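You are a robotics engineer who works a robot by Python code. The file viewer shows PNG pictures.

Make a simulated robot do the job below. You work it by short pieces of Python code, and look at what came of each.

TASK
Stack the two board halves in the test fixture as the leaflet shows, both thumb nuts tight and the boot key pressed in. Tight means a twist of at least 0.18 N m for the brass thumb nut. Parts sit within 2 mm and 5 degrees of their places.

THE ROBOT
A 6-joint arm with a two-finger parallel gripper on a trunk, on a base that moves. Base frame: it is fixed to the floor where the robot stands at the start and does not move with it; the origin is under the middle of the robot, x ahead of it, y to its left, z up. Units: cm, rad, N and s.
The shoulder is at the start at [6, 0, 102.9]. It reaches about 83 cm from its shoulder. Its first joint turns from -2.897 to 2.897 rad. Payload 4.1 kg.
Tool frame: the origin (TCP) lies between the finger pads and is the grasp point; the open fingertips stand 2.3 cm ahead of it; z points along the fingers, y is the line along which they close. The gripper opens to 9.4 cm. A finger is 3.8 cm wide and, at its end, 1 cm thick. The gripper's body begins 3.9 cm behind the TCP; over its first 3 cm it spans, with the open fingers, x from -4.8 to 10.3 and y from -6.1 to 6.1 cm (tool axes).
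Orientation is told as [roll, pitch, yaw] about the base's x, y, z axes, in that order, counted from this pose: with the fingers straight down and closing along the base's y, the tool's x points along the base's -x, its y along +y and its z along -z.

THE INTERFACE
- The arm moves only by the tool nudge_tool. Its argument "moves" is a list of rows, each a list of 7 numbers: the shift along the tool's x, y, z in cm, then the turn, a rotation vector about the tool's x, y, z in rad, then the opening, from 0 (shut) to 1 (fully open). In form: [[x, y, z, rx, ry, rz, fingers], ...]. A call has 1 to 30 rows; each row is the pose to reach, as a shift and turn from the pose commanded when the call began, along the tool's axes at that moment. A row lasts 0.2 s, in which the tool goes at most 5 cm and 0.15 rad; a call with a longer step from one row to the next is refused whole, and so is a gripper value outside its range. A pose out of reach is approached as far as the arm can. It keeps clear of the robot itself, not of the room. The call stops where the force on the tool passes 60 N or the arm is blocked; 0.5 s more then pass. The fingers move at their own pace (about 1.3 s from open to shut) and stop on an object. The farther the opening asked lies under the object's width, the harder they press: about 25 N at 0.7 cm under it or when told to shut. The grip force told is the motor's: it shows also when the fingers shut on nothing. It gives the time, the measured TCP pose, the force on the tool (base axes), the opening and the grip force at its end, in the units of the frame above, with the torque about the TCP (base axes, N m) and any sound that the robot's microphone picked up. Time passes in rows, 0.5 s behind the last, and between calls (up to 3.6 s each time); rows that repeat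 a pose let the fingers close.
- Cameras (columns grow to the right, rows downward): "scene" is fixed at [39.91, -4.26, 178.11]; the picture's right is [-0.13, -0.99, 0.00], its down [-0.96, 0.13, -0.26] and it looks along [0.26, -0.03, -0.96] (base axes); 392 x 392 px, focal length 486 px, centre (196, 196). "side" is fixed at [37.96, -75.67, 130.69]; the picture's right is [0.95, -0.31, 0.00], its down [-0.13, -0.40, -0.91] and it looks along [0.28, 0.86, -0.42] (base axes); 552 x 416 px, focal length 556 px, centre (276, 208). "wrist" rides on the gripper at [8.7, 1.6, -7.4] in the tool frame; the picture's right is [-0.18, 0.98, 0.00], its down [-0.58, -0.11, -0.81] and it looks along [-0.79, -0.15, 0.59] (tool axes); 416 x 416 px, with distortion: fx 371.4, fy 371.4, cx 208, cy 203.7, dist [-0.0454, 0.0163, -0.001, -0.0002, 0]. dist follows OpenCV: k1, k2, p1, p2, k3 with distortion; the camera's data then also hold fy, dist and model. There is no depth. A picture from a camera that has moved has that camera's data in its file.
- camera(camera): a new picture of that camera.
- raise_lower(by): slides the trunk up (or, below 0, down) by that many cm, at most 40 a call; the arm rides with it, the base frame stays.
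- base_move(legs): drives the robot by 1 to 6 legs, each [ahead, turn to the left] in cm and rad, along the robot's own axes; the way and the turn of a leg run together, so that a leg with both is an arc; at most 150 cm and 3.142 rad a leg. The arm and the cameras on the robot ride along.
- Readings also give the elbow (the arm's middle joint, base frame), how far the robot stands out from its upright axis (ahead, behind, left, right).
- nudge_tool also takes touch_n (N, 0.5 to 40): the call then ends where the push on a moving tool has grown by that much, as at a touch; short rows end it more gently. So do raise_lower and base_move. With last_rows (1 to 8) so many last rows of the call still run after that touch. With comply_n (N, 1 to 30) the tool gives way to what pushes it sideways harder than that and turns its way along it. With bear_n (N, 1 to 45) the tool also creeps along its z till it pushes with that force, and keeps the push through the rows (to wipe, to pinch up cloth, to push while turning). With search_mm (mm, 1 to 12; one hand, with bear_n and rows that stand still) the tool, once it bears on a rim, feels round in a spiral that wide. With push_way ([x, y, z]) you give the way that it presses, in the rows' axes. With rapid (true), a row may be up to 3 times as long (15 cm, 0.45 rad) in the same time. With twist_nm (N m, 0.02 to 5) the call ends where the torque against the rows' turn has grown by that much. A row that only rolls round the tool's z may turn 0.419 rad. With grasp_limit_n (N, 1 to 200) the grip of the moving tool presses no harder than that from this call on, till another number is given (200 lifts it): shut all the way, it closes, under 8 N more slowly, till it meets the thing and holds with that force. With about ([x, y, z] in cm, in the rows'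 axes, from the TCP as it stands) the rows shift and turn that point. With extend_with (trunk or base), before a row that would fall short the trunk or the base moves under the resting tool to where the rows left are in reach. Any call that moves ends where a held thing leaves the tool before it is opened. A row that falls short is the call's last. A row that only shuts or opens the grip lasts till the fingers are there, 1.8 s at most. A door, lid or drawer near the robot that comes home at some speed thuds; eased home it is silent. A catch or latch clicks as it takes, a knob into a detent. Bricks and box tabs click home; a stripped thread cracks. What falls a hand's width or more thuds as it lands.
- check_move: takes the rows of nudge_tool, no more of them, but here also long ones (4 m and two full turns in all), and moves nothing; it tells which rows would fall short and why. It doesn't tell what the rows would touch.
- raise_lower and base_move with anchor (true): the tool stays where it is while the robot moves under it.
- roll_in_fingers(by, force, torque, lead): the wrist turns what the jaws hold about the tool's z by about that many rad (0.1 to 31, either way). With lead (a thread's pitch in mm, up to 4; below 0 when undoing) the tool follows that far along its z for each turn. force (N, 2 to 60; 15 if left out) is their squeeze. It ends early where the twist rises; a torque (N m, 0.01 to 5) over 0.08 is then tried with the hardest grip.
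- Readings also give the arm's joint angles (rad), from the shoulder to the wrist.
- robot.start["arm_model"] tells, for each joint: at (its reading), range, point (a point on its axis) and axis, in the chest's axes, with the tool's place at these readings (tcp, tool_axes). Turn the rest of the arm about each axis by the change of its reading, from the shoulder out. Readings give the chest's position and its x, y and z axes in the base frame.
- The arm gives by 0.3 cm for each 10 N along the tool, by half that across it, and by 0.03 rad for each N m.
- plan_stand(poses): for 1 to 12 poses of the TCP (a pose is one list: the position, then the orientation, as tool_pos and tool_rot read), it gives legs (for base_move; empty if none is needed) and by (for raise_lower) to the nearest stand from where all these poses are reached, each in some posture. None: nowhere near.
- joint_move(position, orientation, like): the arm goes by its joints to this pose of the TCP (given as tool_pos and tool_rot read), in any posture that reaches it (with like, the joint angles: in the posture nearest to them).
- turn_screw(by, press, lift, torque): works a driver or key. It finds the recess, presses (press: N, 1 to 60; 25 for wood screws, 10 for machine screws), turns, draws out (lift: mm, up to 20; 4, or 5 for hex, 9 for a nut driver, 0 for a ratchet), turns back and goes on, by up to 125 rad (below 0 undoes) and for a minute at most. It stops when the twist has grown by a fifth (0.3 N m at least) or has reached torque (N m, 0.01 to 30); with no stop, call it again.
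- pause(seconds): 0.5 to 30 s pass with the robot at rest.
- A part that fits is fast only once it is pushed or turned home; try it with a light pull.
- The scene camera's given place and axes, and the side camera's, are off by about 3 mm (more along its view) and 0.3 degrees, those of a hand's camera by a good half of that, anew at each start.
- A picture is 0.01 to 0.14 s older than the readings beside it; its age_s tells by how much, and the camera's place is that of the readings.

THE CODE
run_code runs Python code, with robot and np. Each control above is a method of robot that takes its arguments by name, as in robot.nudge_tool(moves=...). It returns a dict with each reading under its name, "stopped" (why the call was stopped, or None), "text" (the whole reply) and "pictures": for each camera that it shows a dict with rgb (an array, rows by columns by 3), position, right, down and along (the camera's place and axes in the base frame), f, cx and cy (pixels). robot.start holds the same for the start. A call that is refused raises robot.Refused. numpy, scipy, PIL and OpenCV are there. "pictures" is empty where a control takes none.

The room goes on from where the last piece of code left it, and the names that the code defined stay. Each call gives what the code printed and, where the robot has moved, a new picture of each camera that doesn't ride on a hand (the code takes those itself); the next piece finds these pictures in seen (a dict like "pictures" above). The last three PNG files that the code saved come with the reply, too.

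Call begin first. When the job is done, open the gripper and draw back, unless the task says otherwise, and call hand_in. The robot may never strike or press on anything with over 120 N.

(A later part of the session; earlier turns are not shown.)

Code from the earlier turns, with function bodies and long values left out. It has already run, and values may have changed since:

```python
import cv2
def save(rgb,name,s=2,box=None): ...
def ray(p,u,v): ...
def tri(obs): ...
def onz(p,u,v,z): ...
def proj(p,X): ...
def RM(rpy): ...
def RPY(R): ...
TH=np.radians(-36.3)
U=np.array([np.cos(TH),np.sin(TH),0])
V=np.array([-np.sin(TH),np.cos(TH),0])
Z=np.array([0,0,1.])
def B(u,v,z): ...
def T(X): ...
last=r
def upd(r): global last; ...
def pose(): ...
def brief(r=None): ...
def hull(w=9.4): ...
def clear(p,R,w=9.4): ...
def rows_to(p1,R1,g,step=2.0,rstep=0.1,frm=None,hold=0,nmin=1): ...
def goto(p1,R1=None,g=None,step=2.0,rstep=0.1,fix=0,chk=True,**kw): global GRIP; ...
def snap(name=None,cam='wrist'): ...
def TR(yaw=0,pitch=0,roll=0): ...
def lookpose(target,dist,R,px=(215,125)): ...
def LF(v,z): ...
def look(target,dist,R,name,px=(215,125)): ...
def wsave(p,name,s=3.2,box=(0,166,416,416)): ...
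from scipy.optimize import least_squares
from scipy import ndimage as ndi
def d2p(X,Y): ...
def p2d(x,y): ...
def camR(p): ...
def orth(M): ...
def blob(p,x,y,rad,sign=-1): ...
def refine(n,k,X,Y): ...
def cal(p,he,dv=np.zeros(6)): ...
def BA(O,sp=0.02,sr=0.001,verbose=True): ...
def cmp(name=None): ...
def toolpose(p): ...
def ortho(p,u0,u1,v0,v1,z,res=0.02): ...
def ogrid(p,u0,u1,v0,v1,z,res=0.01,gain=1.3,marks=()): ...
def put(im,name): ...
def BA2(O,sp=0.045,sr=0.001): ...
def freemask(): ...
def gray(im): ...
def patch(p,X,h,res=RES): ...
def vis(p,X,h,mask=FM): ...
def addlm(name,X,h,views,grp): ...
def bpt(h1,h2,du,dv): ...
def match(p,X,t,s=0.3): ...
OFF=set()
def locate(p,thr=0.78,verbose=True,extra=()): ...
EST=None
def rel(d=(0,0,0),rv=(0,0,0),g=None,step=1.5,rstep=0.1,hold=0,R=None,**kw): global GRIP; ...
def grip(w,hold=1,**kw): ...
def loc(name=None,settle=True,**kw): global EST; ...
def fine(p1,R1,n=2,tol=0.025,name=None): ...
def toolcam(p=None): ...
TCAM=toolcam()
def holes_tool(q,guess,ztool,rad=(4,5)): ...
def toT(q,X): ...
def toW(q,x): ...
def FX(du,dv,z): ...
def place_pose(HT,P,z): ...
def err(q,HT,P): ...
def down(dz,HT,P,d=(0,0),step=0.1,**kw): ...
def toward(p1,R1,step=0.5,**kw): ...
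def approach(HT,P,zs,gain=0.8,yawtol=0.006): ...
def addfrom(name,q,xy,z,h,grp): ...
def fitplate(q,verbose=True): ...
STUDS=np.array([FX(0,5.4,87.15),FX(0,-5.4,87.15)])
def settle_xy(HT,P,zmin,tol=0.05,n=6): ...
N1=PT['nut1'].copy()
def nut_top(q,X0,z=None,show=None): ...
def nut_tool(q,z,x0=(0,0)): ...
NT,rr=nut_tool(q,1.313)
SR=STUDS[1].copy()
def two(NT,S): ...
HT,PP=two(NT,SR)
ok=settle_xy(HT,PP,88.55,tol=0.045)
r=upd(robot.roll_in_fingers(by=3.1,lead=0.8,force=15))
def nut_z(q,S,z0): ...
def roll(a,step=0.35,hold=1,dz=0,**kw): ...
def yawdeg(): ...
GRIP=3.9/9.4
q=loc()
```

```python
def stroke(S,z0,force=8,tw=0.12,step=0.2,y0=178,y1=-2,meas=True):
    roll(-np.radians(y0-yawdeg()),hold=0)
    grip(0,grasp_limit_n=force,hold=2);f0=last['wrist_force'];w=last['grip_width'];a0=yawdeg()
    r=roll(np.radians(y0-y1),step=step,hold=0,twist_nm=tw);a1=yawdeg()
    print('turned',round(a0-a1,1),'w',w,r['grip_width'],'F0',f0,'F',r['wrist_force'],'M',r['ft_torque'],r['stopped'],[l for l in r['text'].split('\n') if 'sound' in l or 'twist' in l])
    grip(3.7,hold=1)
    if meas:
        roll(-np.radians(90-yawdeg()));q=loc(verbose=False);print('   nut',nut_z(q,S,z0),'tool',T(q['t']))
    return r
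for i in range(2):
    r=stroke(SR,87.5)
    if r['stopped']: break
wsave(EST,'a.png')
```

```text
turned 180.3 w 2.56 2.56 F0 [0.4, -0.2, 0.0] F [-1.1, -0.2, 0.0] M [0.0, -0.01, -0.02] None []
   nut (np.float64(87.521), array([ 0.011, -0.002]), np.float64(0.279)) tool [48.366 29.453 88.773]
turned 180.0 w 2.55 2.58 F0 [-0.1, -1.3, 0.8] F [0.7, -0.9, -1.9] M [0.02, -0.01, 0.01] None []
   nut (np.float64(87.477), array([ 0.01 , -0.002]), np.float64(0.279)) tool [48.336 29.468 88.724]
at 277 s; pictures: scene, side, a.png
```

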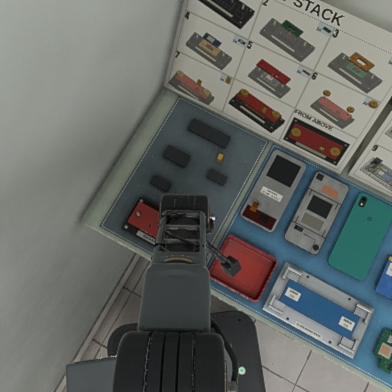

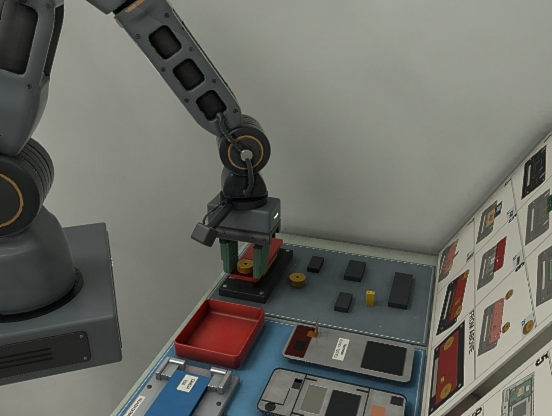

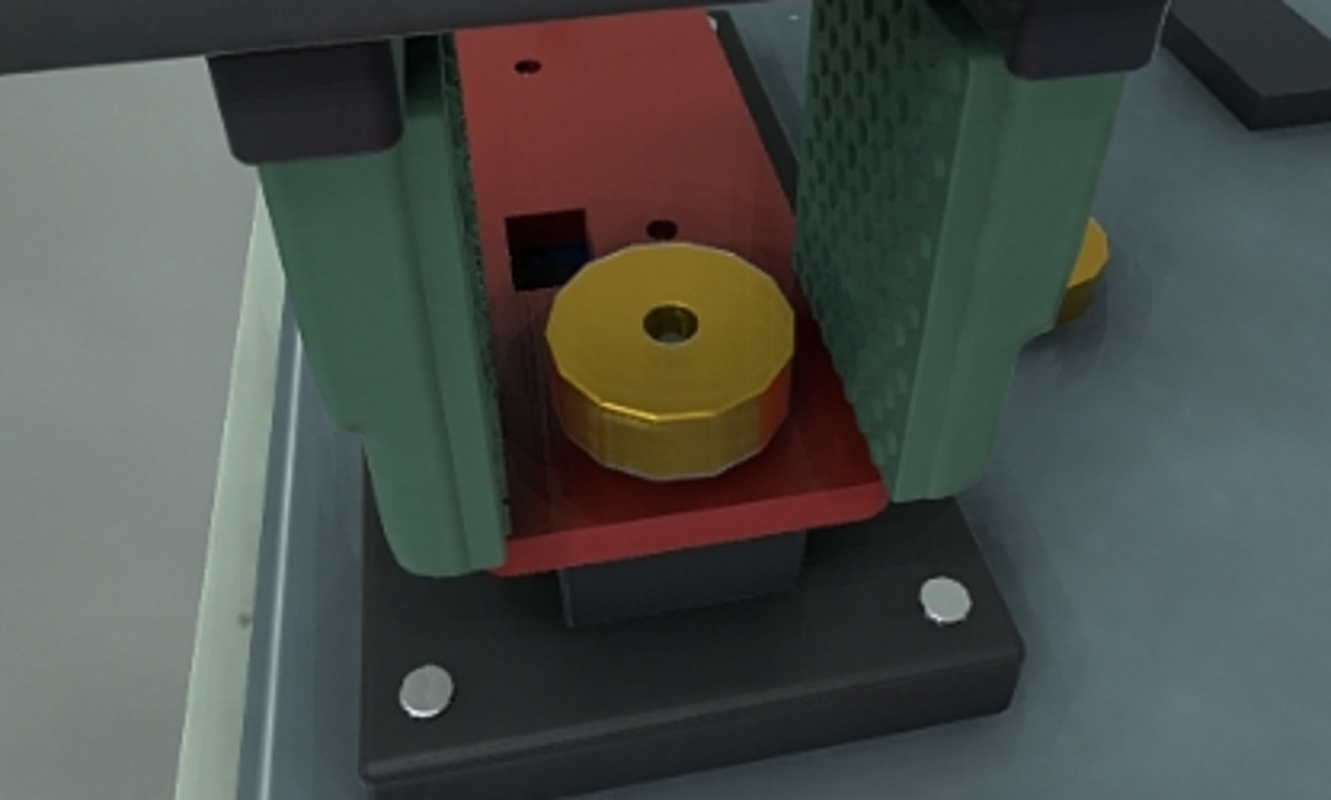

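```python
for i in range(6):
    z=nut_z(EST,SR,87.4)[0]
    r=stroke(SR,87.4,step=0.2 if z>87.41 else 0.11,tw=0.1)
    if r['stopped'] or abs(r['ft_torque'][2])>0.07: print(r['text']);break
wsave(EST,'a.png')
```

```text
turned 180.1 w 2.53 2.53 F0 [0.6, -0.1, 0.9] F [-0.5, -0.1, 0.2] M [0.03, 0.01, -0.07] None []
   nut (np.float64(87.443), array([ 0.01 , -0.002]), np.float64(0.28)) tool [48.376 29.467 88.777]
turned 180.5 w 2.55 2.55 F0 [-0.3, 0.0, -1.1] F [0.4, -3.9, 0.6] M [-0.01, -0.02, 0.03] None []
   nut (np.float64(87.399), array([ 0.009, -0.002]), np.float64(0.28)) tool [48.352 29.469 88.852]
turned 180.1 w 2.57 2.58 F0 [0.3, -0.7, 0.0] F [0.6, -0.2, -2.9] M [-0.01, 0.0, -0.02] None []
   nut (np.float64(87.36), array([ 0.013, -0.002]), np.float64(0.279)) tool [48.336 29.463 88.772]
turned 180.3 w 2.55 2.37 F0 [-1.0, -0.6, 0.1] F [-0.2, -4.7, 0.0] M [-0.07, 0.0, 0.03] None []
   nut (np.float64(87.316), array([ 0.009, -0.002]), np.float64(0.282)) tool [48.388 29.556 88.783]
turned 180.1 w 2.4 2.4 F0 [-1.1, 0.2, 1.0] F [-0.6, -0.1, 0.7] M [0.0, 0.09, 0.02] None []
   nut (np.float64(87.272), array([ 0.012, -0.002]), np.float64(0.282)) tool [48.385 29.525 88.792]
turned 37.8 w 2.4 2.41 F0 [-3.1, -0.2, -0.2] F [-1.7, 0.4, 1.5] M [0.07, -0.01, 0.05] stopped in row 7: the torque grew by the amount asked; the commanded pose is now the measured one []
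   nut (np.float64(87.28), array([ 0.004, -0.001]), np.float64(0.281)) tool [48.364 29.473 88.769]
time: 342.8
tool_pos: [56.43, -4.98, 88.8]
tool_rot: [0.005, -0.001, 1.815]
wrist_force: [-1.7, 0.4, 1.5]
ft_torque: [0.07, -0.01, 0.05]
grip_width: 2.41
gripper_force: 7.0
joint angles: [0.148, 0.22, 0.0, 2.337, -0.005, 0.59, -1.96]
elbow: [35.37, -1.67, 132.42]
joints allow a turn about the tool's z of: [4.887, -1.047]
trunk travel left (down, up): [-45.9, 13.1]
robot x, y, heading: [18.49, 0.19, 0.0]
stands out: [42.9, 25.8, 27.5, 26.8]
chest position: [18.91, -0.08, 102.81]
chest axes: [[1.0, -0.002, 0.0001], [0.002, 1.0, 0.0], [-0.0001, 0.0, 1.0]]
stopped in row 7: the torque grew by the amount asked; the commanded pose is now the measured one
at 345 s; pictures: scene, side, a.png
```

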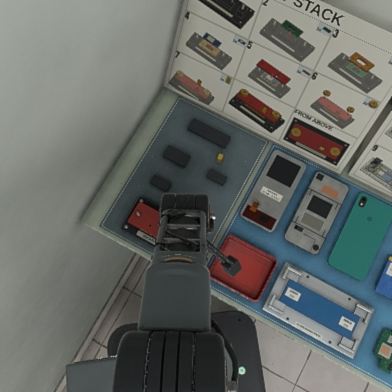

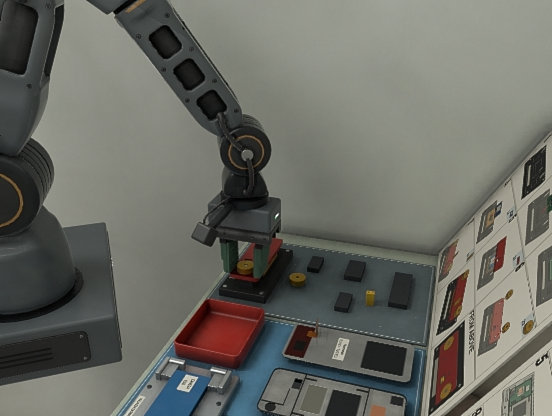

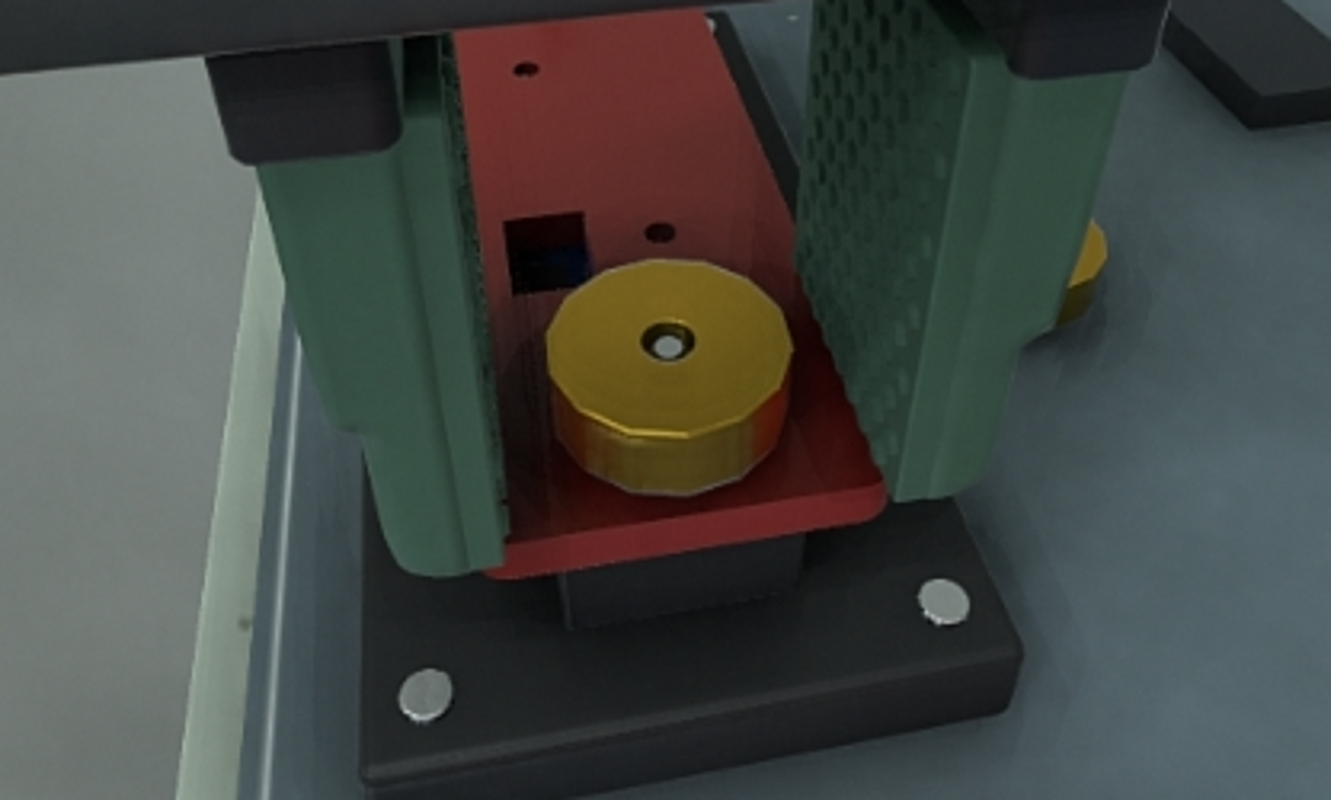

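```python
def tq(n=4):
    v=[upd(robot.pause(seconds=0.5))['ft_torque'][2] for i in range(n)];return float(np.mean(v))
def tighten(target=0.26,step=0.03,nmax=25,force=25):
    t0=tq(4);grip(0,grasp_limit_n=force,hold=2);print('zero',t0,'gripped',tq(3),last['grip_width'],last['gripper_force'],last['wrist_force']);a0=yawdeg()
    for i in range(nmax):
        r=roll(step,step=step/2,hold=1);t=(tq(2)*2+r['ft_torque'][2])/3
        print(round(a0-yawdeg(),1),round(t,3),last['grip_width'],last['wrist_force'],[l for l in r['text'].split('\n') if 'sound' in l or 'hear' in l])
        if t>target-0.02:
            t=tq(5);print('check',t)
            if t>target-0.02: return t
    return t
t=tighten(nmax=12)
```

```text
zero -0.005000000000000001 gripped 0.04666666666666667 2.39 25.1 [0.3, 0.7, -0.8]
1.7 0.083 2.39 [-0.1, -0.3, 0.0] []
3.6 0.07 2.39 [1.0, 0.1, 0.6] []
5.1 0.06 2.39 [0.2, -0.3, -0.4] []
7.2 0.087 2.39 [-0.1, 0.0, 1.3] []
8.5 0.09 2.39 [-0.7, 0.3, 1.5] []
10.5 0.047 2.39 [-0.2, -1.1, 1.3] []
12.0 0.073 2.39 [-0.5, 0.3, 0.1] []
13.9 0.097 2.39 [0.5, -1.3, -0.4] []
15.4 0.05 2.39 [-0.3, -0.2, 0.4] []
17.3 0.067 2.39 [-0.3, -0.6, 0.0] []
19.0 0.093 2.39 [0.0, 0.6, 0.2] []
20.6 0.073 2.39 [-0.2, 0.3, -0.3] []
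at 372 s; pictures: scene, side
```

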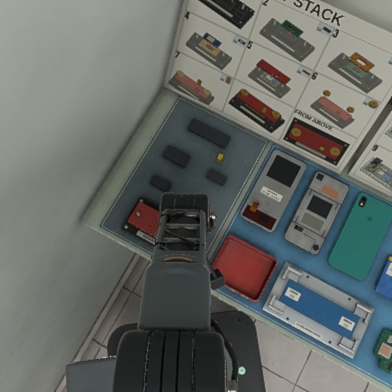

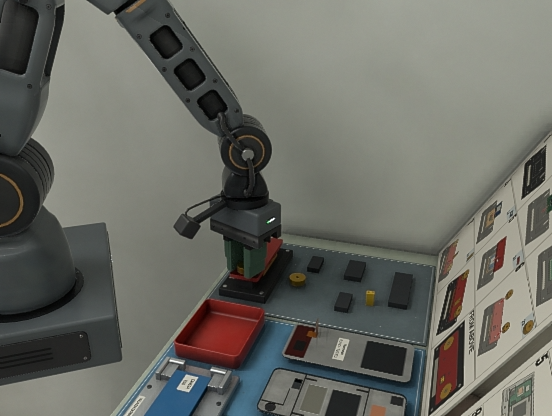

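```python
a0=yawdeg()
for i in range(7):
    r=roll(0.15,step=0.04,hold=0,twist_nm=0.14);t=tq(4)
    print(round(a0-yawdeg(),1),r['ft_torque'][2],round(t,3),last['grip_width'],last['wrist_force'],r['stopped'])
    if t>0.2 or r['stopped']: break
q=loc(verbose=False);wsave(q,'a.png');print(yawdeg())
```

```text
8.7 0.14 0.07 2.38 [-0.3, 0.0, -0.5] None
17.4 0.15 0.077 2.34 [0.5, 3.3, 0.4] None
25.8 0.18 0.09 2.34 [-0.5, -0.4, 0.1] None
34.3 0.14 0.087 2.33 [-1.4, -0.7, -0.6] None
43.1 0.18 0.105 2.35 [-1.3, -1.0, 0.7] None
51.5 0.2 0.075 2.33 [-0.3, -0.5, 0.5] None
53.2 -0.02 -0.007 2.33 [0.7, 0.6, 1.1] stopped in row 3: the torque grew by the amount asked; the commanded pose is now the measured one
16.303772949934284
at 396 s; pictures: scene, side, a.png
```

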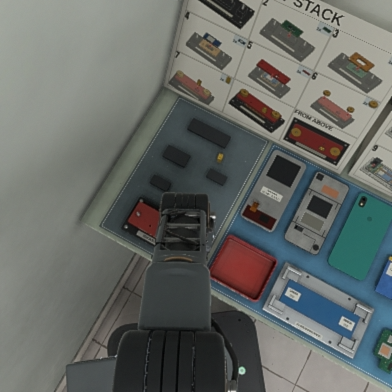

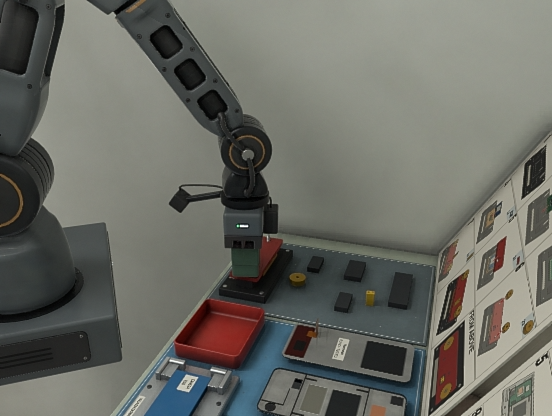

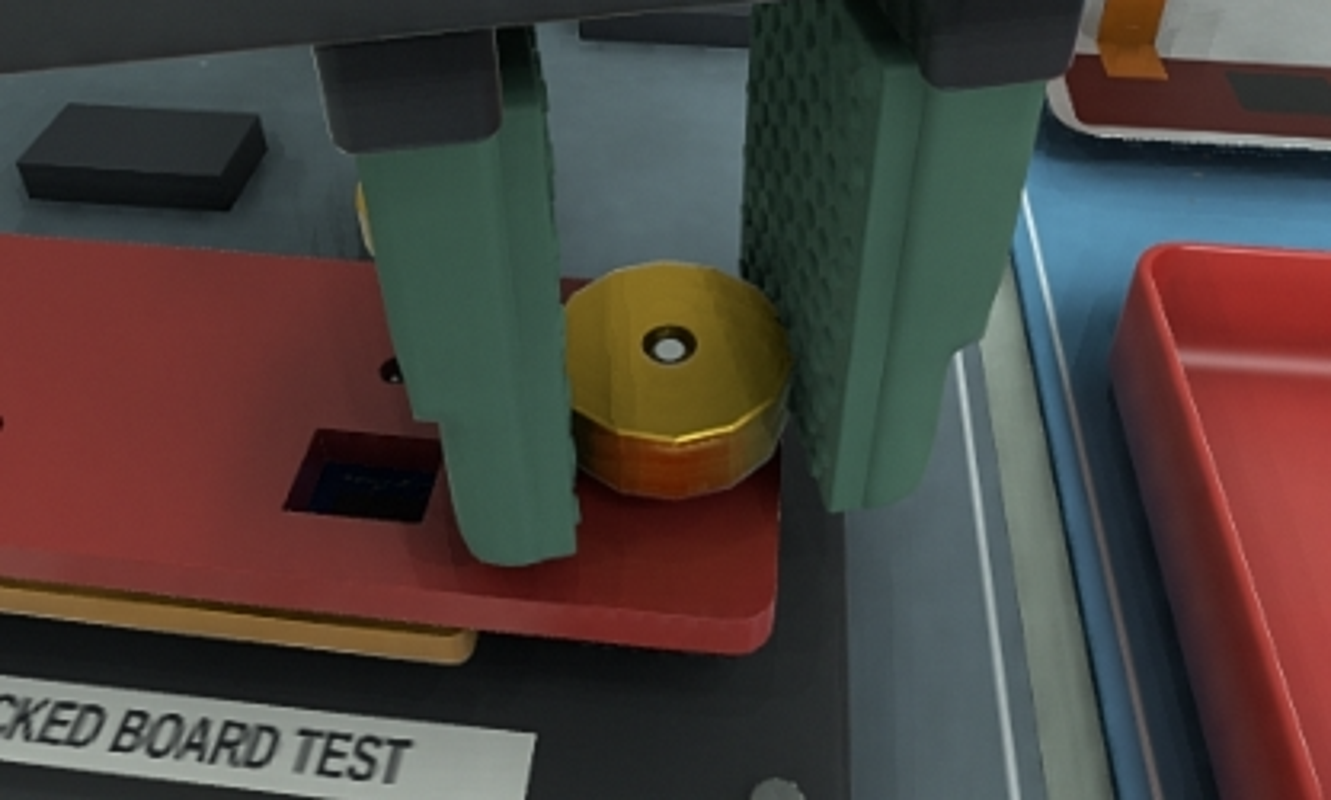

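```python
grip(3.7,hold=1);roll(-np.radians(90-yawdeg()));q=loc(verbose=False);print(nut_z(q,SR,87.3),T(q['t']));wsave(q,'a.png')
grip(0,grasp_limit_n=30,hold=2);print(tq(3),last['grip_width'],last['gripper_force']);a0=yawdeg()
r=roll(1.1,step=0.04,hold=0,twist_nm=0.26);print(a0-yawdeg(),r['text'])
q=loc(verbose=False);wsave(q,'b.png')
```

```text
(np.float64(87.264), array([ 0.017, -0.003]), np.float64(0.281)) [48.437 29.409 88.683]
-0.01 2.47 25.2
57.696849969673906 time: 411.1
tool_pos: [56.43, -4.88, 88.68]
tool_rot: [0.004, 0.009, -0.07]
wrist_force: [0.8, 0.2, 0.7]
ft_torque: [0.02, 0.03, -0.09]
grip_width: 2.3
gripper_force: 25.0
joint angles: [0.154, 0.225, 0.0, 2.335, 0.005, 0.588, -0.093]
elbow: [35.52, -1.74, 132.65]
joints allow a turn about the tool's z of: [2.967, -2.793]
trunk travel left (down, up): [-45.9, 13.1]
robot x, y, heading: [18.49, 0.19, 0.0]
stands out: [42.6, 25.8, 27.5, 26.8]
chest position: [18.92, -0.07, 102.81]
chest axes: [[1.0, -0.0021, 0.0], [0.0021, 1.0, 0.0], [0.0, 0.0, 1.0]]
stopped in row 27: the torque grew by the amount asked; the commanded pose is now the measured one
at 412 s; pictures: scene, side, a.png, b.png
```

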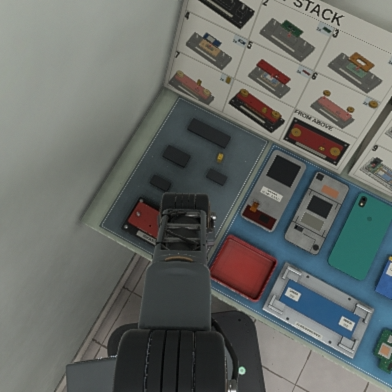

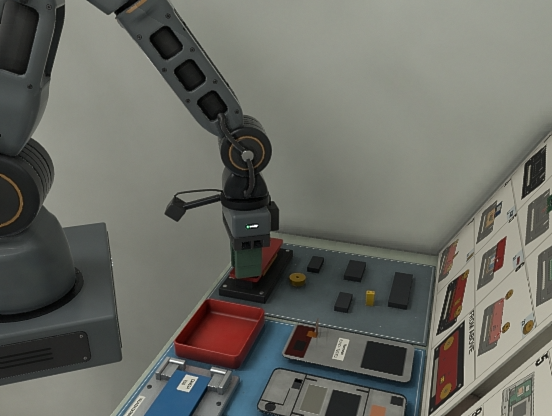

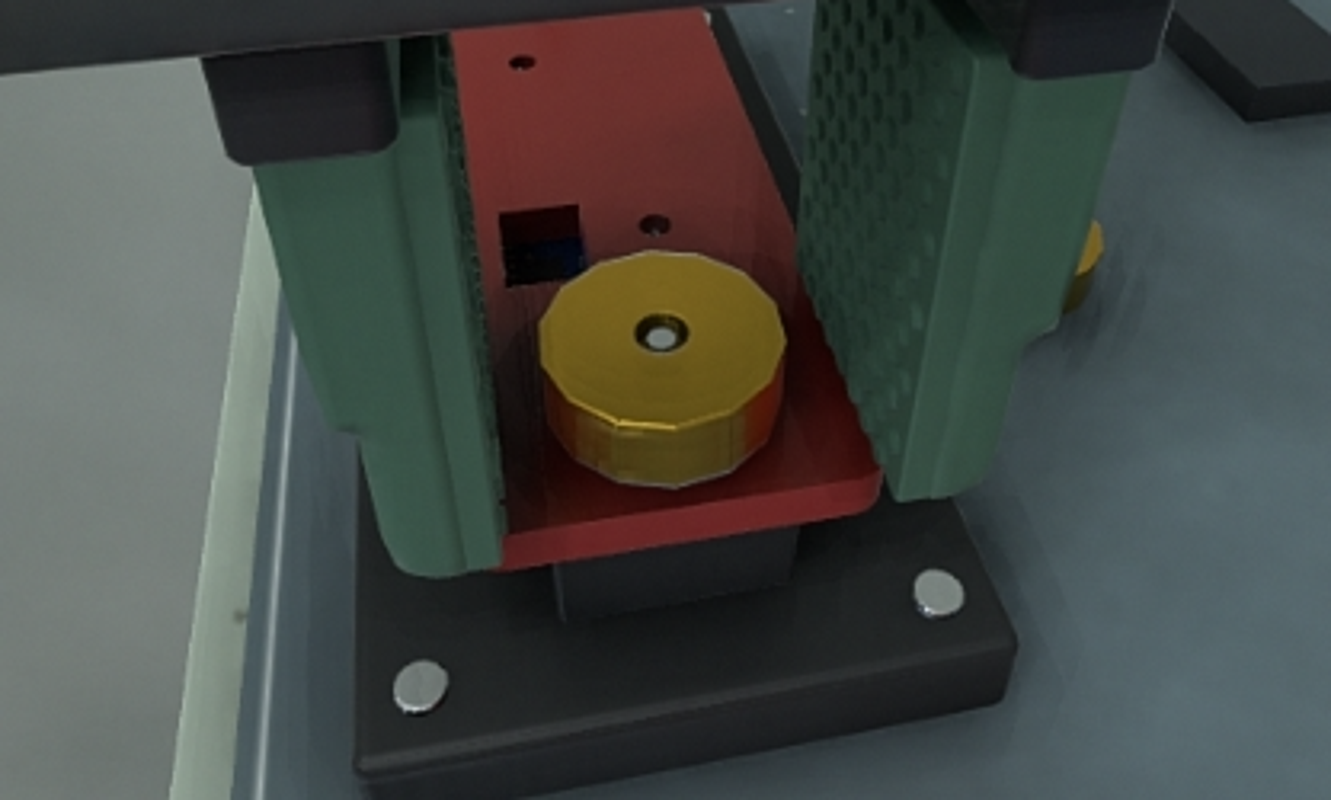

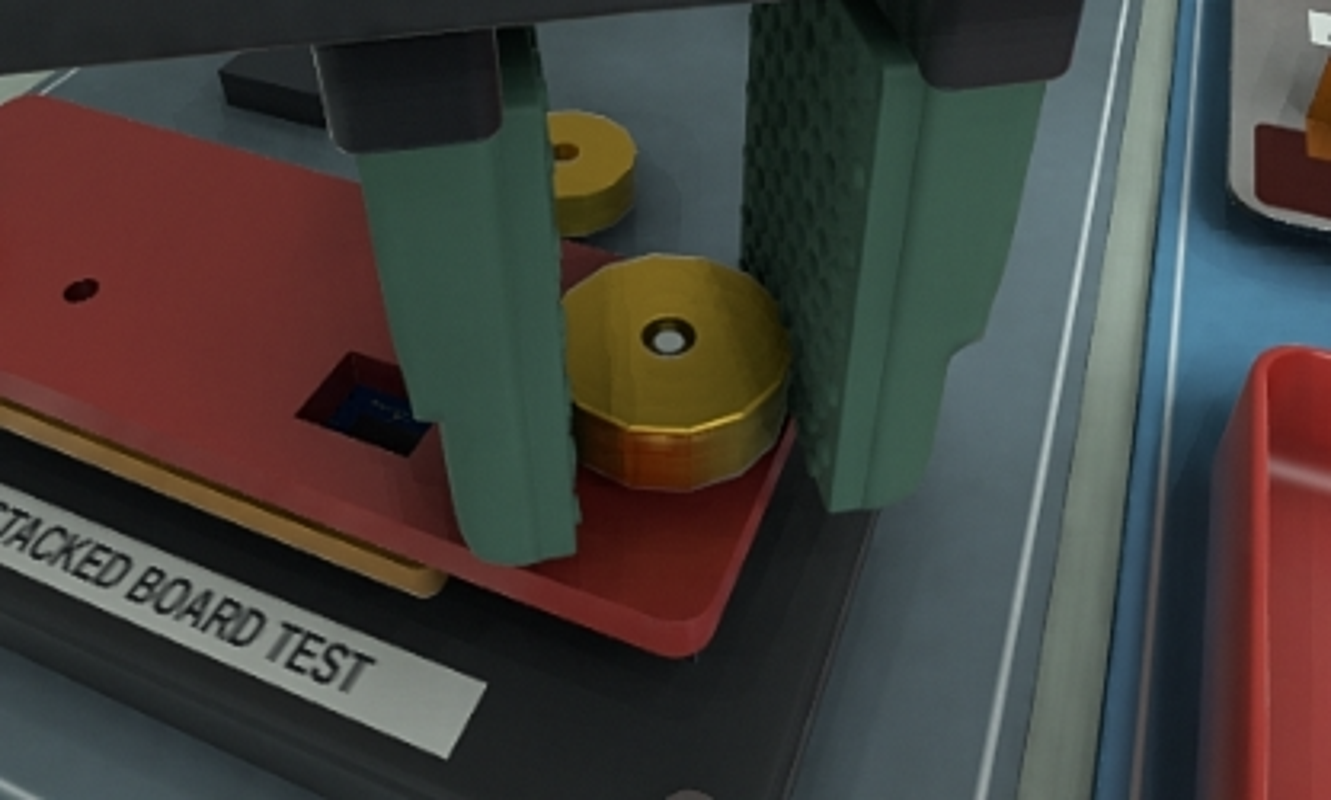

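```python
def toolortho(p,z,h=1.6,res=0.008,c=(0,0)):
    xs=np.arange(-h,h,res);xx,yy=np.meshgrid(xs+c[0],-xs+c[1],indexing='ij')
    X=np.stack([xx.ravel(),yy.ravel(),0*xx.ravel()+z],1);qq=proj(TCAM,X).reshape(*xx.shape,2).astype(np.float32)-.5
    return cv2.remap(np.ascontiguousarray(p['rgb']).astype(np.uint8),qq[...,0],qq[...,1],cv2.INTER_CUBIC)
def phase(p,z):
    X,_=nut_tool(p,z);im=p['rgb'].astype(np.float32);yel=im[...,0]-im[...,2]
    an=np.radians(np.arange(125,236,2));rs=np.arange(1.1,1.5,0.004);R_=[]
    for a in an:
        px=proj(TCAM,X+rs[:,None]*np.array([np.cos(a),np.sin(a),0]))-.5
        v=ndi.map_coordinates(im[...,0],[px[:,1],px[:,0]],order=3);y=ndi.map_coordinates(yel,[px[:,1],px[:,0]],order=3)
        g=np.abs(np.gradient(ndi.gaussian_filter1d(v,3)));R_.append(rs[g.argmax()])
    R_=np.array(R_);out={}
    for n in(12,14,16):
        A=np.c_[np.ones_like(an),np.cos(an),np.sin(an),np.cos(n*an),np.sin(n*an)]
        s=least_squares(lambda c:A@c-R_,[1.28,0,0,0,0],loss='cauchy',f_scale=0.01).x
        out[n]=(round(float(np.hypot(s[3],s[4])),4),round(float(np.degrees(np.arctan2(s[4],s[3]))/n),1))
    return out
ims=[];a0=yawdeg()
for i in range(4):
    if i: r=roll(0.09,step=0.03,hold=0,twist_nm=0.45);print(r['ft_torque'],r['stopped'],r['grip_width'])
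    upd(robot.pause(seconds=0.5));p=snap();print(round(a0-yawdeg(),1),phase(p,1.42),last['ft_torque']);ims.append(toolortho(p,1.42))
put(np.clip(np.vstack([np.hstack(ims[:2]),np.hstack(ims[2:])])*1.5,0,255).astype(np.uint8),'a.png')
```

```text
-0.1 {12: (0.0064, 6.2), 14: (0.0149, 4.1), 16: (0.0101, 1.9)} [-0.03, 0.01, -0.02]
[-0.01, -0.02, 0.23] None 2.3
4.8 {12: (0.008, 5.9), 14: (0.0151, 3.8), 16: (0.0111, 1.4)} [0.01, 0.09, 0.09]
[0.01, 0.03, 0.28] None 2.3
9.9 {12: (0.0101, 6.1), 14: (0.0155, 3.9), 16: (0.0116, 1.2)} [0.01, 0.02, 0.11]
[-0.02, 0.01, 0.23] None 2.3
15.1 {12: (0.0098, 6.9), 14: (0.0162, 3.6), 16: (0.0133, 1.1)} [-0.02, 0.03, 0.08]
at 417 s; pictures: scene, side, a.png
```

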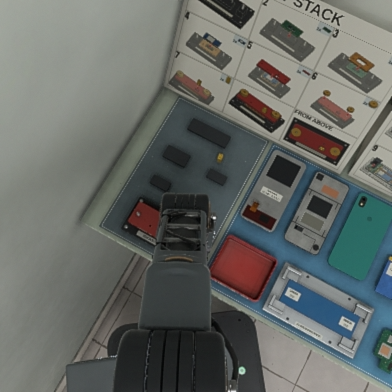

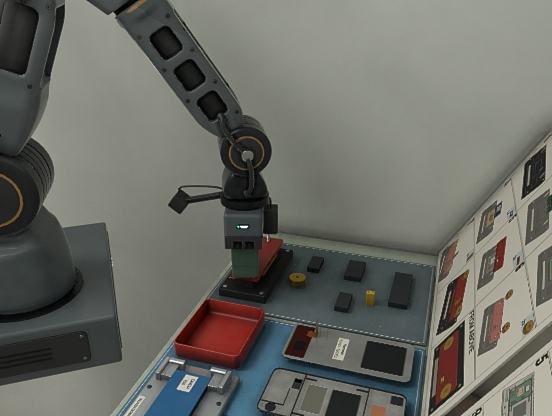

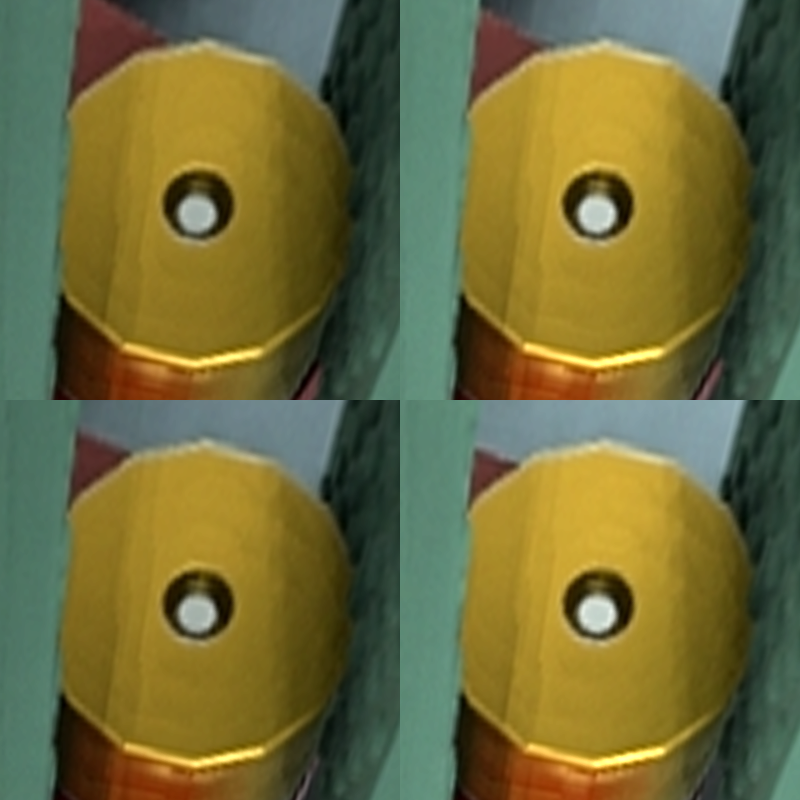

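```python
grip(4.0,hold=2);rel((0,0,3.5),step=0.8);roll(-np.radians(90-yawdeg()))
goto(N1+Z*8,TR(90));q=loc()
q=toward(N1+Z*4.2,TR(90))
X,rr=nut_top(q,N1);print(T(X),rr,toT(q,X))
q=toward(X+Z*3.0,TR(90),step=0.3);X,rr=nut_top(q,X);print(T(X),rr,toT(q,X));wsave(q,'a.png')
```

```text
loc [54.972 34.186 91.59 ] rpy(deg) [ 0.201  0.03  89.952] sd [0.018 0.018 0.029] d [-0.031 -0.004  0.011] sd:0.1 se:0.1 nut1:0.2 gpadC:0.1
loc [55.288 34.191 87.762] rpy(deg) [ 0.184 -0.002 89.964] sd [0.017 0.019 0.026] d [-0.019  0.047  0.025] sd:0.1 se:0.1 nut1:0.1 gpadC:0.2
[55.19  34.231 83.586] 0.2802096902527038 [-0.04   0.085  4.176]
loc [55.269 34.252 86.601] rpy(deg) [ 0.238  0.006 89.974] sd [0.017 0.018 0.024] d [0.001 0.048 0.01 ] sd:0.2 se:0.1 nut1:0.1 gpadC:0.2
[55.188 34.225 83.586] 0.28013400238399716 [0.026 0.068 3.015]
at 426 s; pictures: scene, side, a.png
```

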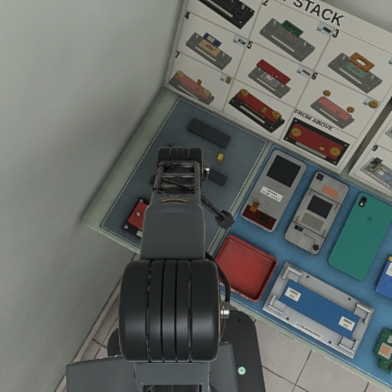

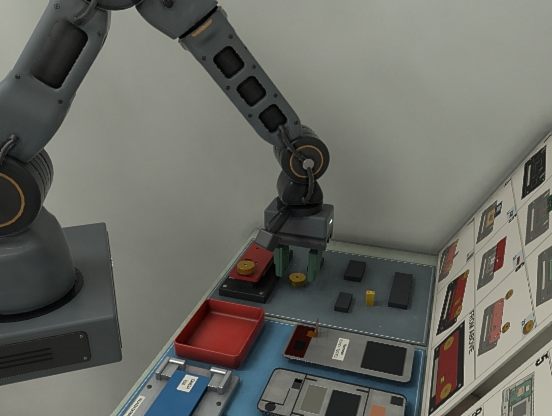

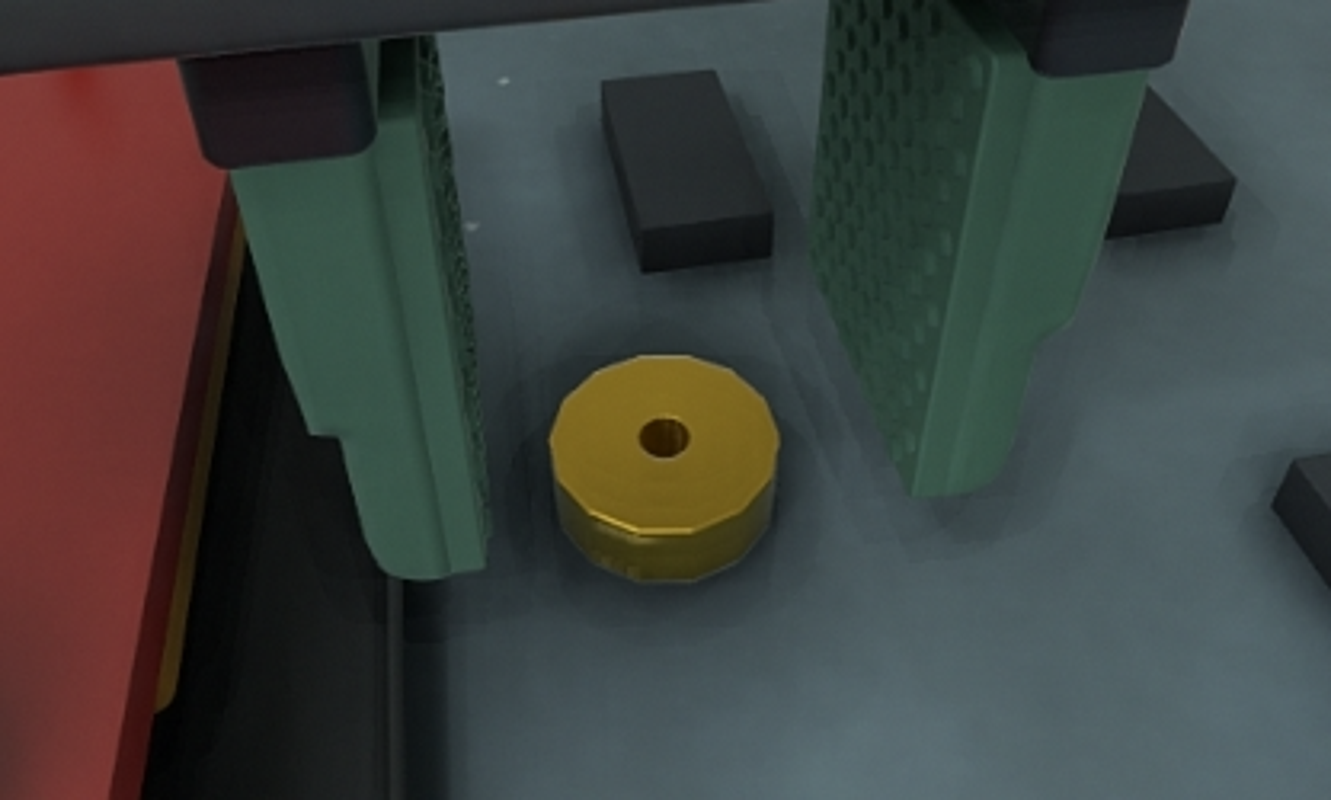

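```python
grip(3.5,hold=1)
d=T(X-q['t']);rel((d[0]*.6,d[1]*.6,-0.9),R=q['R'],step=0.25,hold=1);q=loc();X,rr=nut_top(q,X);print(T(X),rr,toT(q,X))
d=T(X-q['t']);rel((d[0]*.5,d[1]*.5,84.95-T(q['t'])[2]),R=q['R'],step=0.25,hold=1);qp=loc('n1_pre');X,rr=nut_top(qp,X);print(T(X),rr,toT(qp,X));brief()
zt=toT(qp,X)[2]
grip(0,grasp_limit_n=15,hold=3);brief();OFF.add('nut1')
rel((0,0,1.5),step=0.4);rel((0,0,5.2),step=1);brief()
q=loc(verbose=False);NT,rr=nut_tool(q,zt);print(NT,rr)
SL=STUDS[0].copy()
R1=TR(90);t1=SL-R1@NT;t1[2]=91.6
goto(t1,R1);q=loc();print(T(toW(q,NT)-SL),nut_tool(q,zt));wsave(q,'a.png')
```

```text
loc [55.188 34.223 85.696] rpy(deg) [ 0.226  0.013 89.939] sd [0.021 0.02  0.026] d [-0.055  0.01  -0.045] sd:0.1 nut1:0.1 gpadC:0.1
[55.182 34.227 83.586] 0.2791686289546811 [-0.005 -0.003  2.11 ]
loc [55.159 34.181 84.962] rpy(deg) [ 0.204  0.027 89.963] sd [0.025 0.024 0.033] d [-0.018  0.    -0.013] nut1:0.0
[55.181 34.226 83.586] 0.2800106105170286 [-0.046 -0.027  1.376]
t 430.3 uvz [55.148 34.145 84.99 ] rpy [0.004 0.    1.571] F [0.3, 0.2, 0.9] M [-0.03, 0.0, -0.04] w 3.54 gf 0.1 stop None
t 431.9 uvz [55.15  34.159 84.99 ] rpy [0.002 0.    1.571] F [0.4, -0.3, 0.4] M [0.0, 0.04, -0.01] w 2.52 gf 13.3 stop None
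t 434.7 uvz [55.138 34.261 91.68 ] rpy [0.002 0.    1.571] F [-0.7, -0.1, 0.5] M [0.01, -0.02, 0.01] w 2.52 gf 13.9 stop None
no marks
[-0.04   0.012  1.376] 0.28039792036891936
loc [48.405 40.146 91.6  ] rpy(deg) [ 0.126  0.042 89.928] sd [0.013 0.013 0.017] d [ 0.046  0.006 -0.02 ] scFL:0.2 sa:0.2 se:0.1 matC:0.1 gpadC:0.4
[ 0.085 -0.051  3.074] (array([-0.04 ,  0.012,  1.376]), np.float64(0.2807613428320168))
at 437 s; pictures: scene, side, a.png
```

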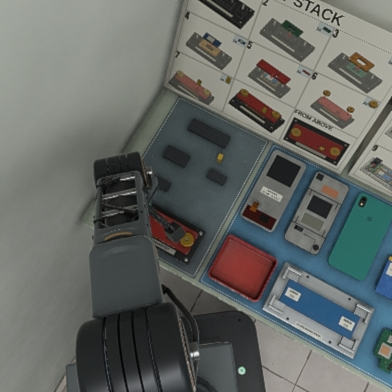

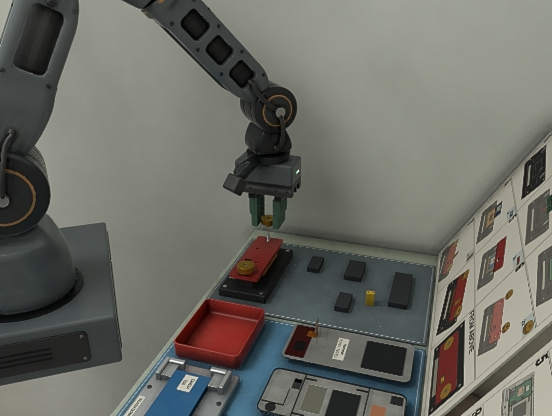

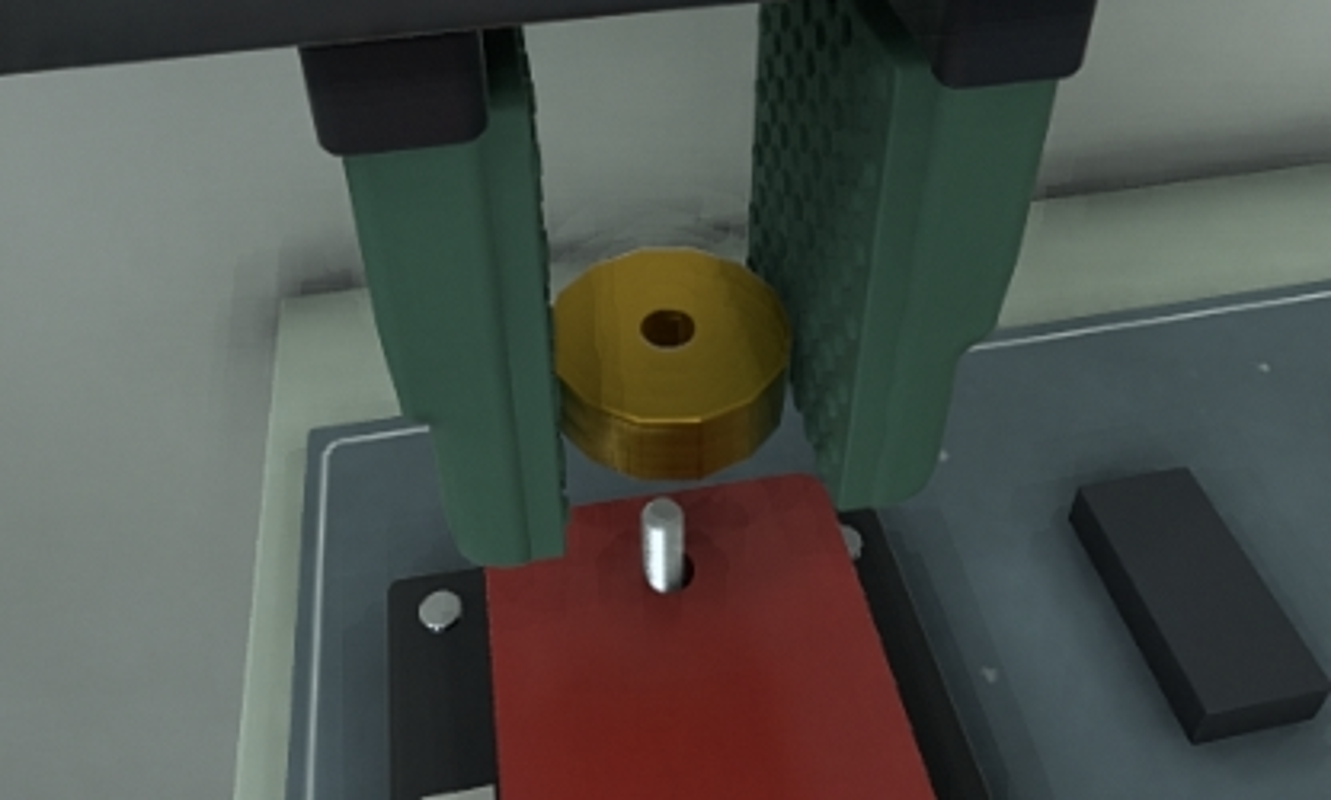

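```python
print(T(onz(q,*d2p(662,510),87.15)),T(SL))
zt=1.35;NT,rr=nut_tool(q,zt)
HT,PP=two(NT,SL+0.01*U+0.01*V)
q=approach(HT,PP,[89.5,89.1,88.8],gain=0.7,yawtol=1)
ok=settle_xy(HT,PP,88.55,tol=0.045);print(ok)
if ok:
    for i in range(10):
        q=down(0.15,HT,PP)
        if last['mean force'][2]>1.2: break
print(nut_tool(EST,zt));wsave(EST,'a.png');print(last['text'])
```

```text
[48.311 40.223 87.15 ] [48.305 40.236 87.15 ]
z 89.536 err [0.067 0.018 0.069 0.018] yaw 0.05 rp [-0.291 -0.164] F [-0.1, -0.6, 0.7]
z 89.073 err [0.074 0.011 0.076 0.011] yaw 0.06 rp [-0.268 -0.199] F [0.1, 0.1, -0.1]
z 88.749 err [-0.061  0.004 -0.059  0.004] yaw 0.06 rp [-0.287 -0.218] F [0.0, 0.3, -0.4]
z 88.749 err [-0.062  0.005 -0.06   0.005] yaw 0.06 rp [-0.288 -0.217] F [ 0.688  0.753 -0.9  ] [ 0.058 -0.367 -0.34 ] M [ 0.006 -0.008  0.01 ]
z 88.577 err [ 0.023 -0.044  0.025 -0.044] yaw 0.06 rp [-0.289 -0.164] F [ 0.307 -1.263 -0.7  ] [ 0.117 -0.261 -0.34 ] M [ 0.022  0.004 -0.01 ]
z 88.912 err [-0.003 -0.01  -0.001 -0.01 ] yaw 0.05 rp [-0.285 -0.183] F [-0.225 -0.538 -0.3  ] [ 0.464  0.043 -0.75 ] M [ 0.014 -0.002 -0.02 ]
True
z 88.798 err [-0.004 -0.015 -0.002 -0.015] yaw 0.05 rp [-0.24  -0.135] F [ 0.135 -0.521 -0.6  ] [ 0.017  0.112 -0.63 ] M [0.01 0.02 0.03]
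z 88.65 err [-0.007 -0.03  -0.005 -0.03 ] yaw 0.05 rp [-0.257 -0.205] F [-0.048 -0.78  -0.6  ] [ 0.096 -0.029 -0.22 ] M [ 0.004  0.028 -0.01 ]
z 88.529 err [ 0.004 -0.036  0.006 -0.036] yaw 0.07 rp [-0.315 -0.177] F [ 0.113 -0.661 -1.   ] [-0.34  -0.163 -0.29 ] M [-0.002 -0.014  0.   ]
z 88.332 err [ 0.004 -0.048  0.006 -0.048] yaw 0.08 rp [-0.291 -0.16 ] F [ 0.225  0.538 -0.3  ] [ 0.117  0.297 -0.26 ] M [0.018 0.026 0.02 ]
z 88.218 err [ 0.005 -0.039  0.007 -0.039] yaw 0.06 rp [-0.291 -0.156] F [ 1.398 -0.214  0.   ] [-0.166 -0.432 -0.33 ] M [-0.006 -0.042  0.   ]
z 88.02 err [ 0.009 -0.042  0.01  -0.042] yaw 0.05 rp [-0.278 -0.134] F [-0.569 -0.914 -0.3  ] [ 0.108 -0.181 -0.36 ] M [ 0.012 -0.016  0.02 ]
z 87.901 err [ 0.005 -0.037  0.007 -0.037] yaw 0.06 rp [-0.247 -0.165] F [ 0.597 -0.306 -0.2  ] [ 0.189 -0.258 -0.7  ] M [ 0.01  0.02 -0.02]
z 87.767 err [-0.011 -0.002 -0.008 -0.002] yaw 0.07 rp [-0.314 -0.184] F [ 0.694 -0.607 -1.1  ] [ 0.097  0.257 -0.25 ] M [-0.012  0.016  0.01 ]
z 87.62 err [0.001 0.013 0.004 0.013] yaw 0.07 rp [-0.27  -0.195] F [ 0.419 -0.064  0.3  ] [0.111 0.255 0.18 ] M [-0.052  0.037  0.   ]
z 87.622 err [0.001 0.014 0.003 0.014] yaw 0.07 rp [-0.275 -0.206] F [-0.199  0.102  2.3  ] [ 0.156 -0.246  3.03 ] M [-0.032  0.026 -0.01 ]
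(array([0.025, 0.02 , 1.35 ]), np.float64(0.2754060988793909))
time: 456.8
tool_pos: [62.66, 3.9, 88.93]
tool_rot: [-0.004, -0.002, 0.936]
wrist_force: [-0.3, 0.1, 2.7]
mean force: [-0.02, -0.29, 3.03]
ft_torque: [-0.01, 0.04, -0.01]
grip_width: 2.52
gripper_force: 13.8
joint angles: [-0.105, 0.356, 0.0, 2.119, -0.002, 0.66, -0.834]
elbow: [38.93, 1.38, 130.73]
trunk travel left (down, up): [-45.9, 13.1]
robot x, y, heading: [18.49, 0.19, 0.0]
stands out: [49.3, 25.8, 27.5, 26.8]
chest position: [18.9, -0.07, 102.81]
chest axes: [[1.0, -0.0021, 0.0002], [0.0021, 1.0, 0.0], [-0.0002, 0.0, 1.0]]
at 457 s; pictures: scene, side, a.png
```

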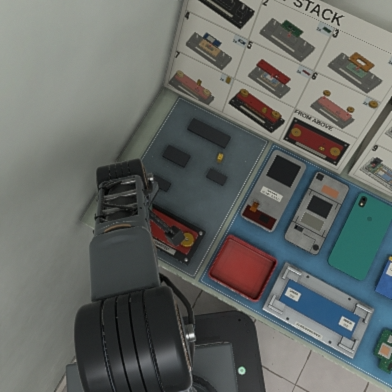

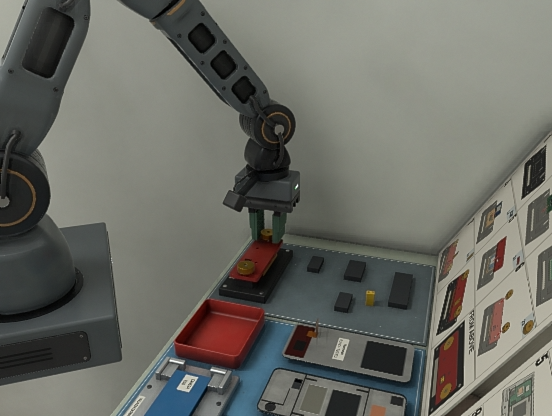

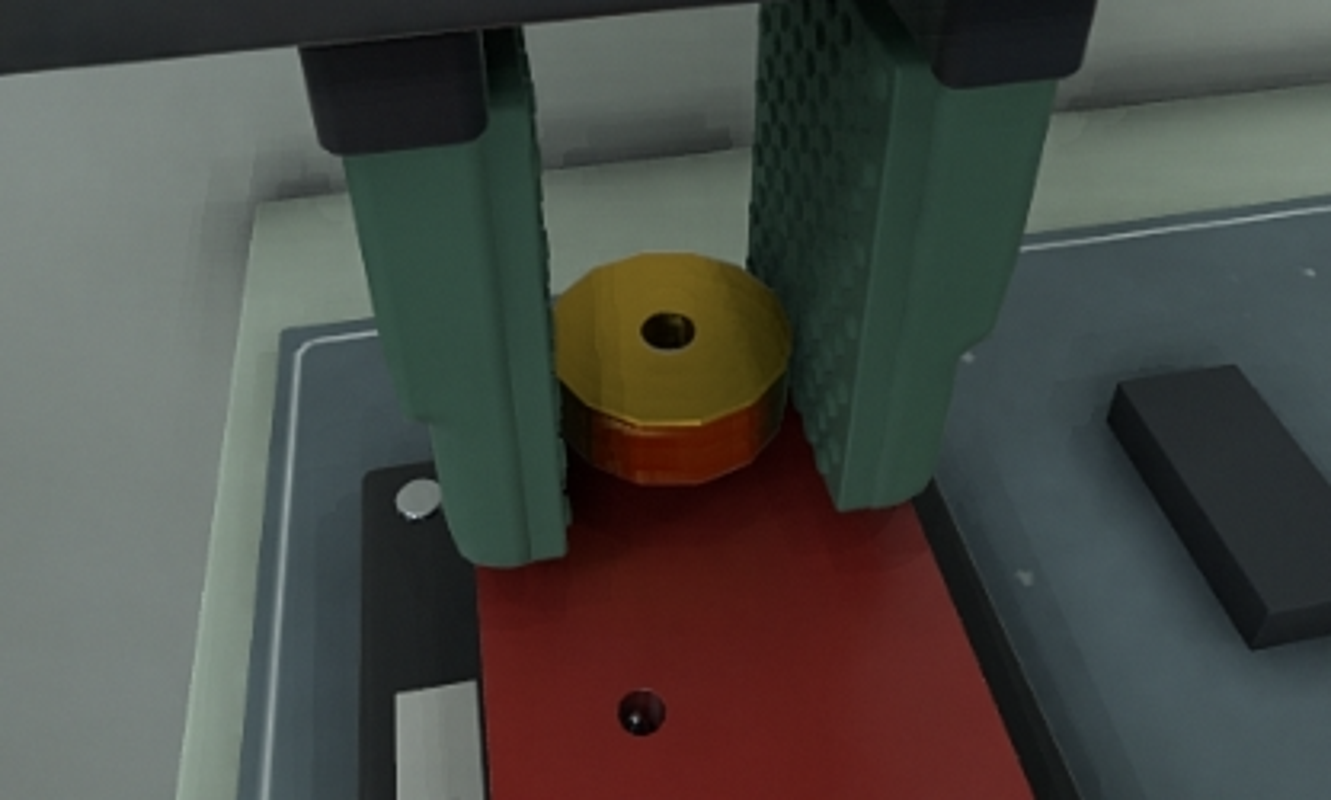

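```python
print([clear(q['t'],TR(y),3.7)['wall'] for y in range(-5,186,19)])
r=roll(np.radians(92),step=0.12,hold=1,twist_nm=0.12);brief()
grip(3.7,hold=1);roll(-np.radians(90-yawdeg()));q=loc();print(nut_z(q,SL,87.6))
for i in range(3):
    r=stroke(SL,87.5)
    if r['stopped']: break
wsave(EST,'a.png')
```

```text
[np.float64(3.2), np.float64(3.1), np.float64(2.4), np.float64(2.6), np.float64(3.5), np.float64(5.2), np.float64(3.5), np.float64(2.6), np.float64(2.4), np.float64(3.1), np.float64(3.2)]
t 460.0 uvz [48.199 40.245 88.89 ] rpy [ 0.004  0.003 -0.033] F [-2.9, 0.2, 3.4] M [-0.1, 0.05, 0.03] w 2.52 gf 13.5 stop None
loc [48.318 40.22  88.827] rpy(deg) [-0.112 -0.105 89.917] sd [0.009 0.011 0.018] d [-0.004 -0.006 -0.024] se:0.1 lab0:0.1 gpadC:0.3 lf12:0.1
(np.float64(87.554), array([ 0.014, -0.003]), np.float64(0.28))
turned 180.2 w 2.54 2.39 F0 [0.0, -0.8, -0.7] F [-0.6, -0.4, -0.1] M [-0.06, 0.05, -0.05] None []
   nut (np.float64(87.523), array([ 0.016, -0.003]), np.float64(0.279)) tool [48.446 40.222 88.777]
turned 180.1 w 2.38 2.38 F0 [0.1, -0.4, 1.0] F [0.2, 0.2, -0.6] M [-0.04, 0.03, -0.04] None []
   nut (np.float64(87.483), array([ 0.016, -0.003]), np.float64(0.28)) tool [48.309 40.266 88.804]
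turned 180.3 w 2.38 2.38 F0 [0.7, -0.1, -0.3] F [0.1, -0.7, -2.2] M [-0.04, -0.01, 0.02] None []
   nut (np.float64(87.444), array([ 0.015, -0.003]), np.float64(0.28)) tool [48.33  40.214 88.842]
at 495 s; pictures: scene, side, a.png
```

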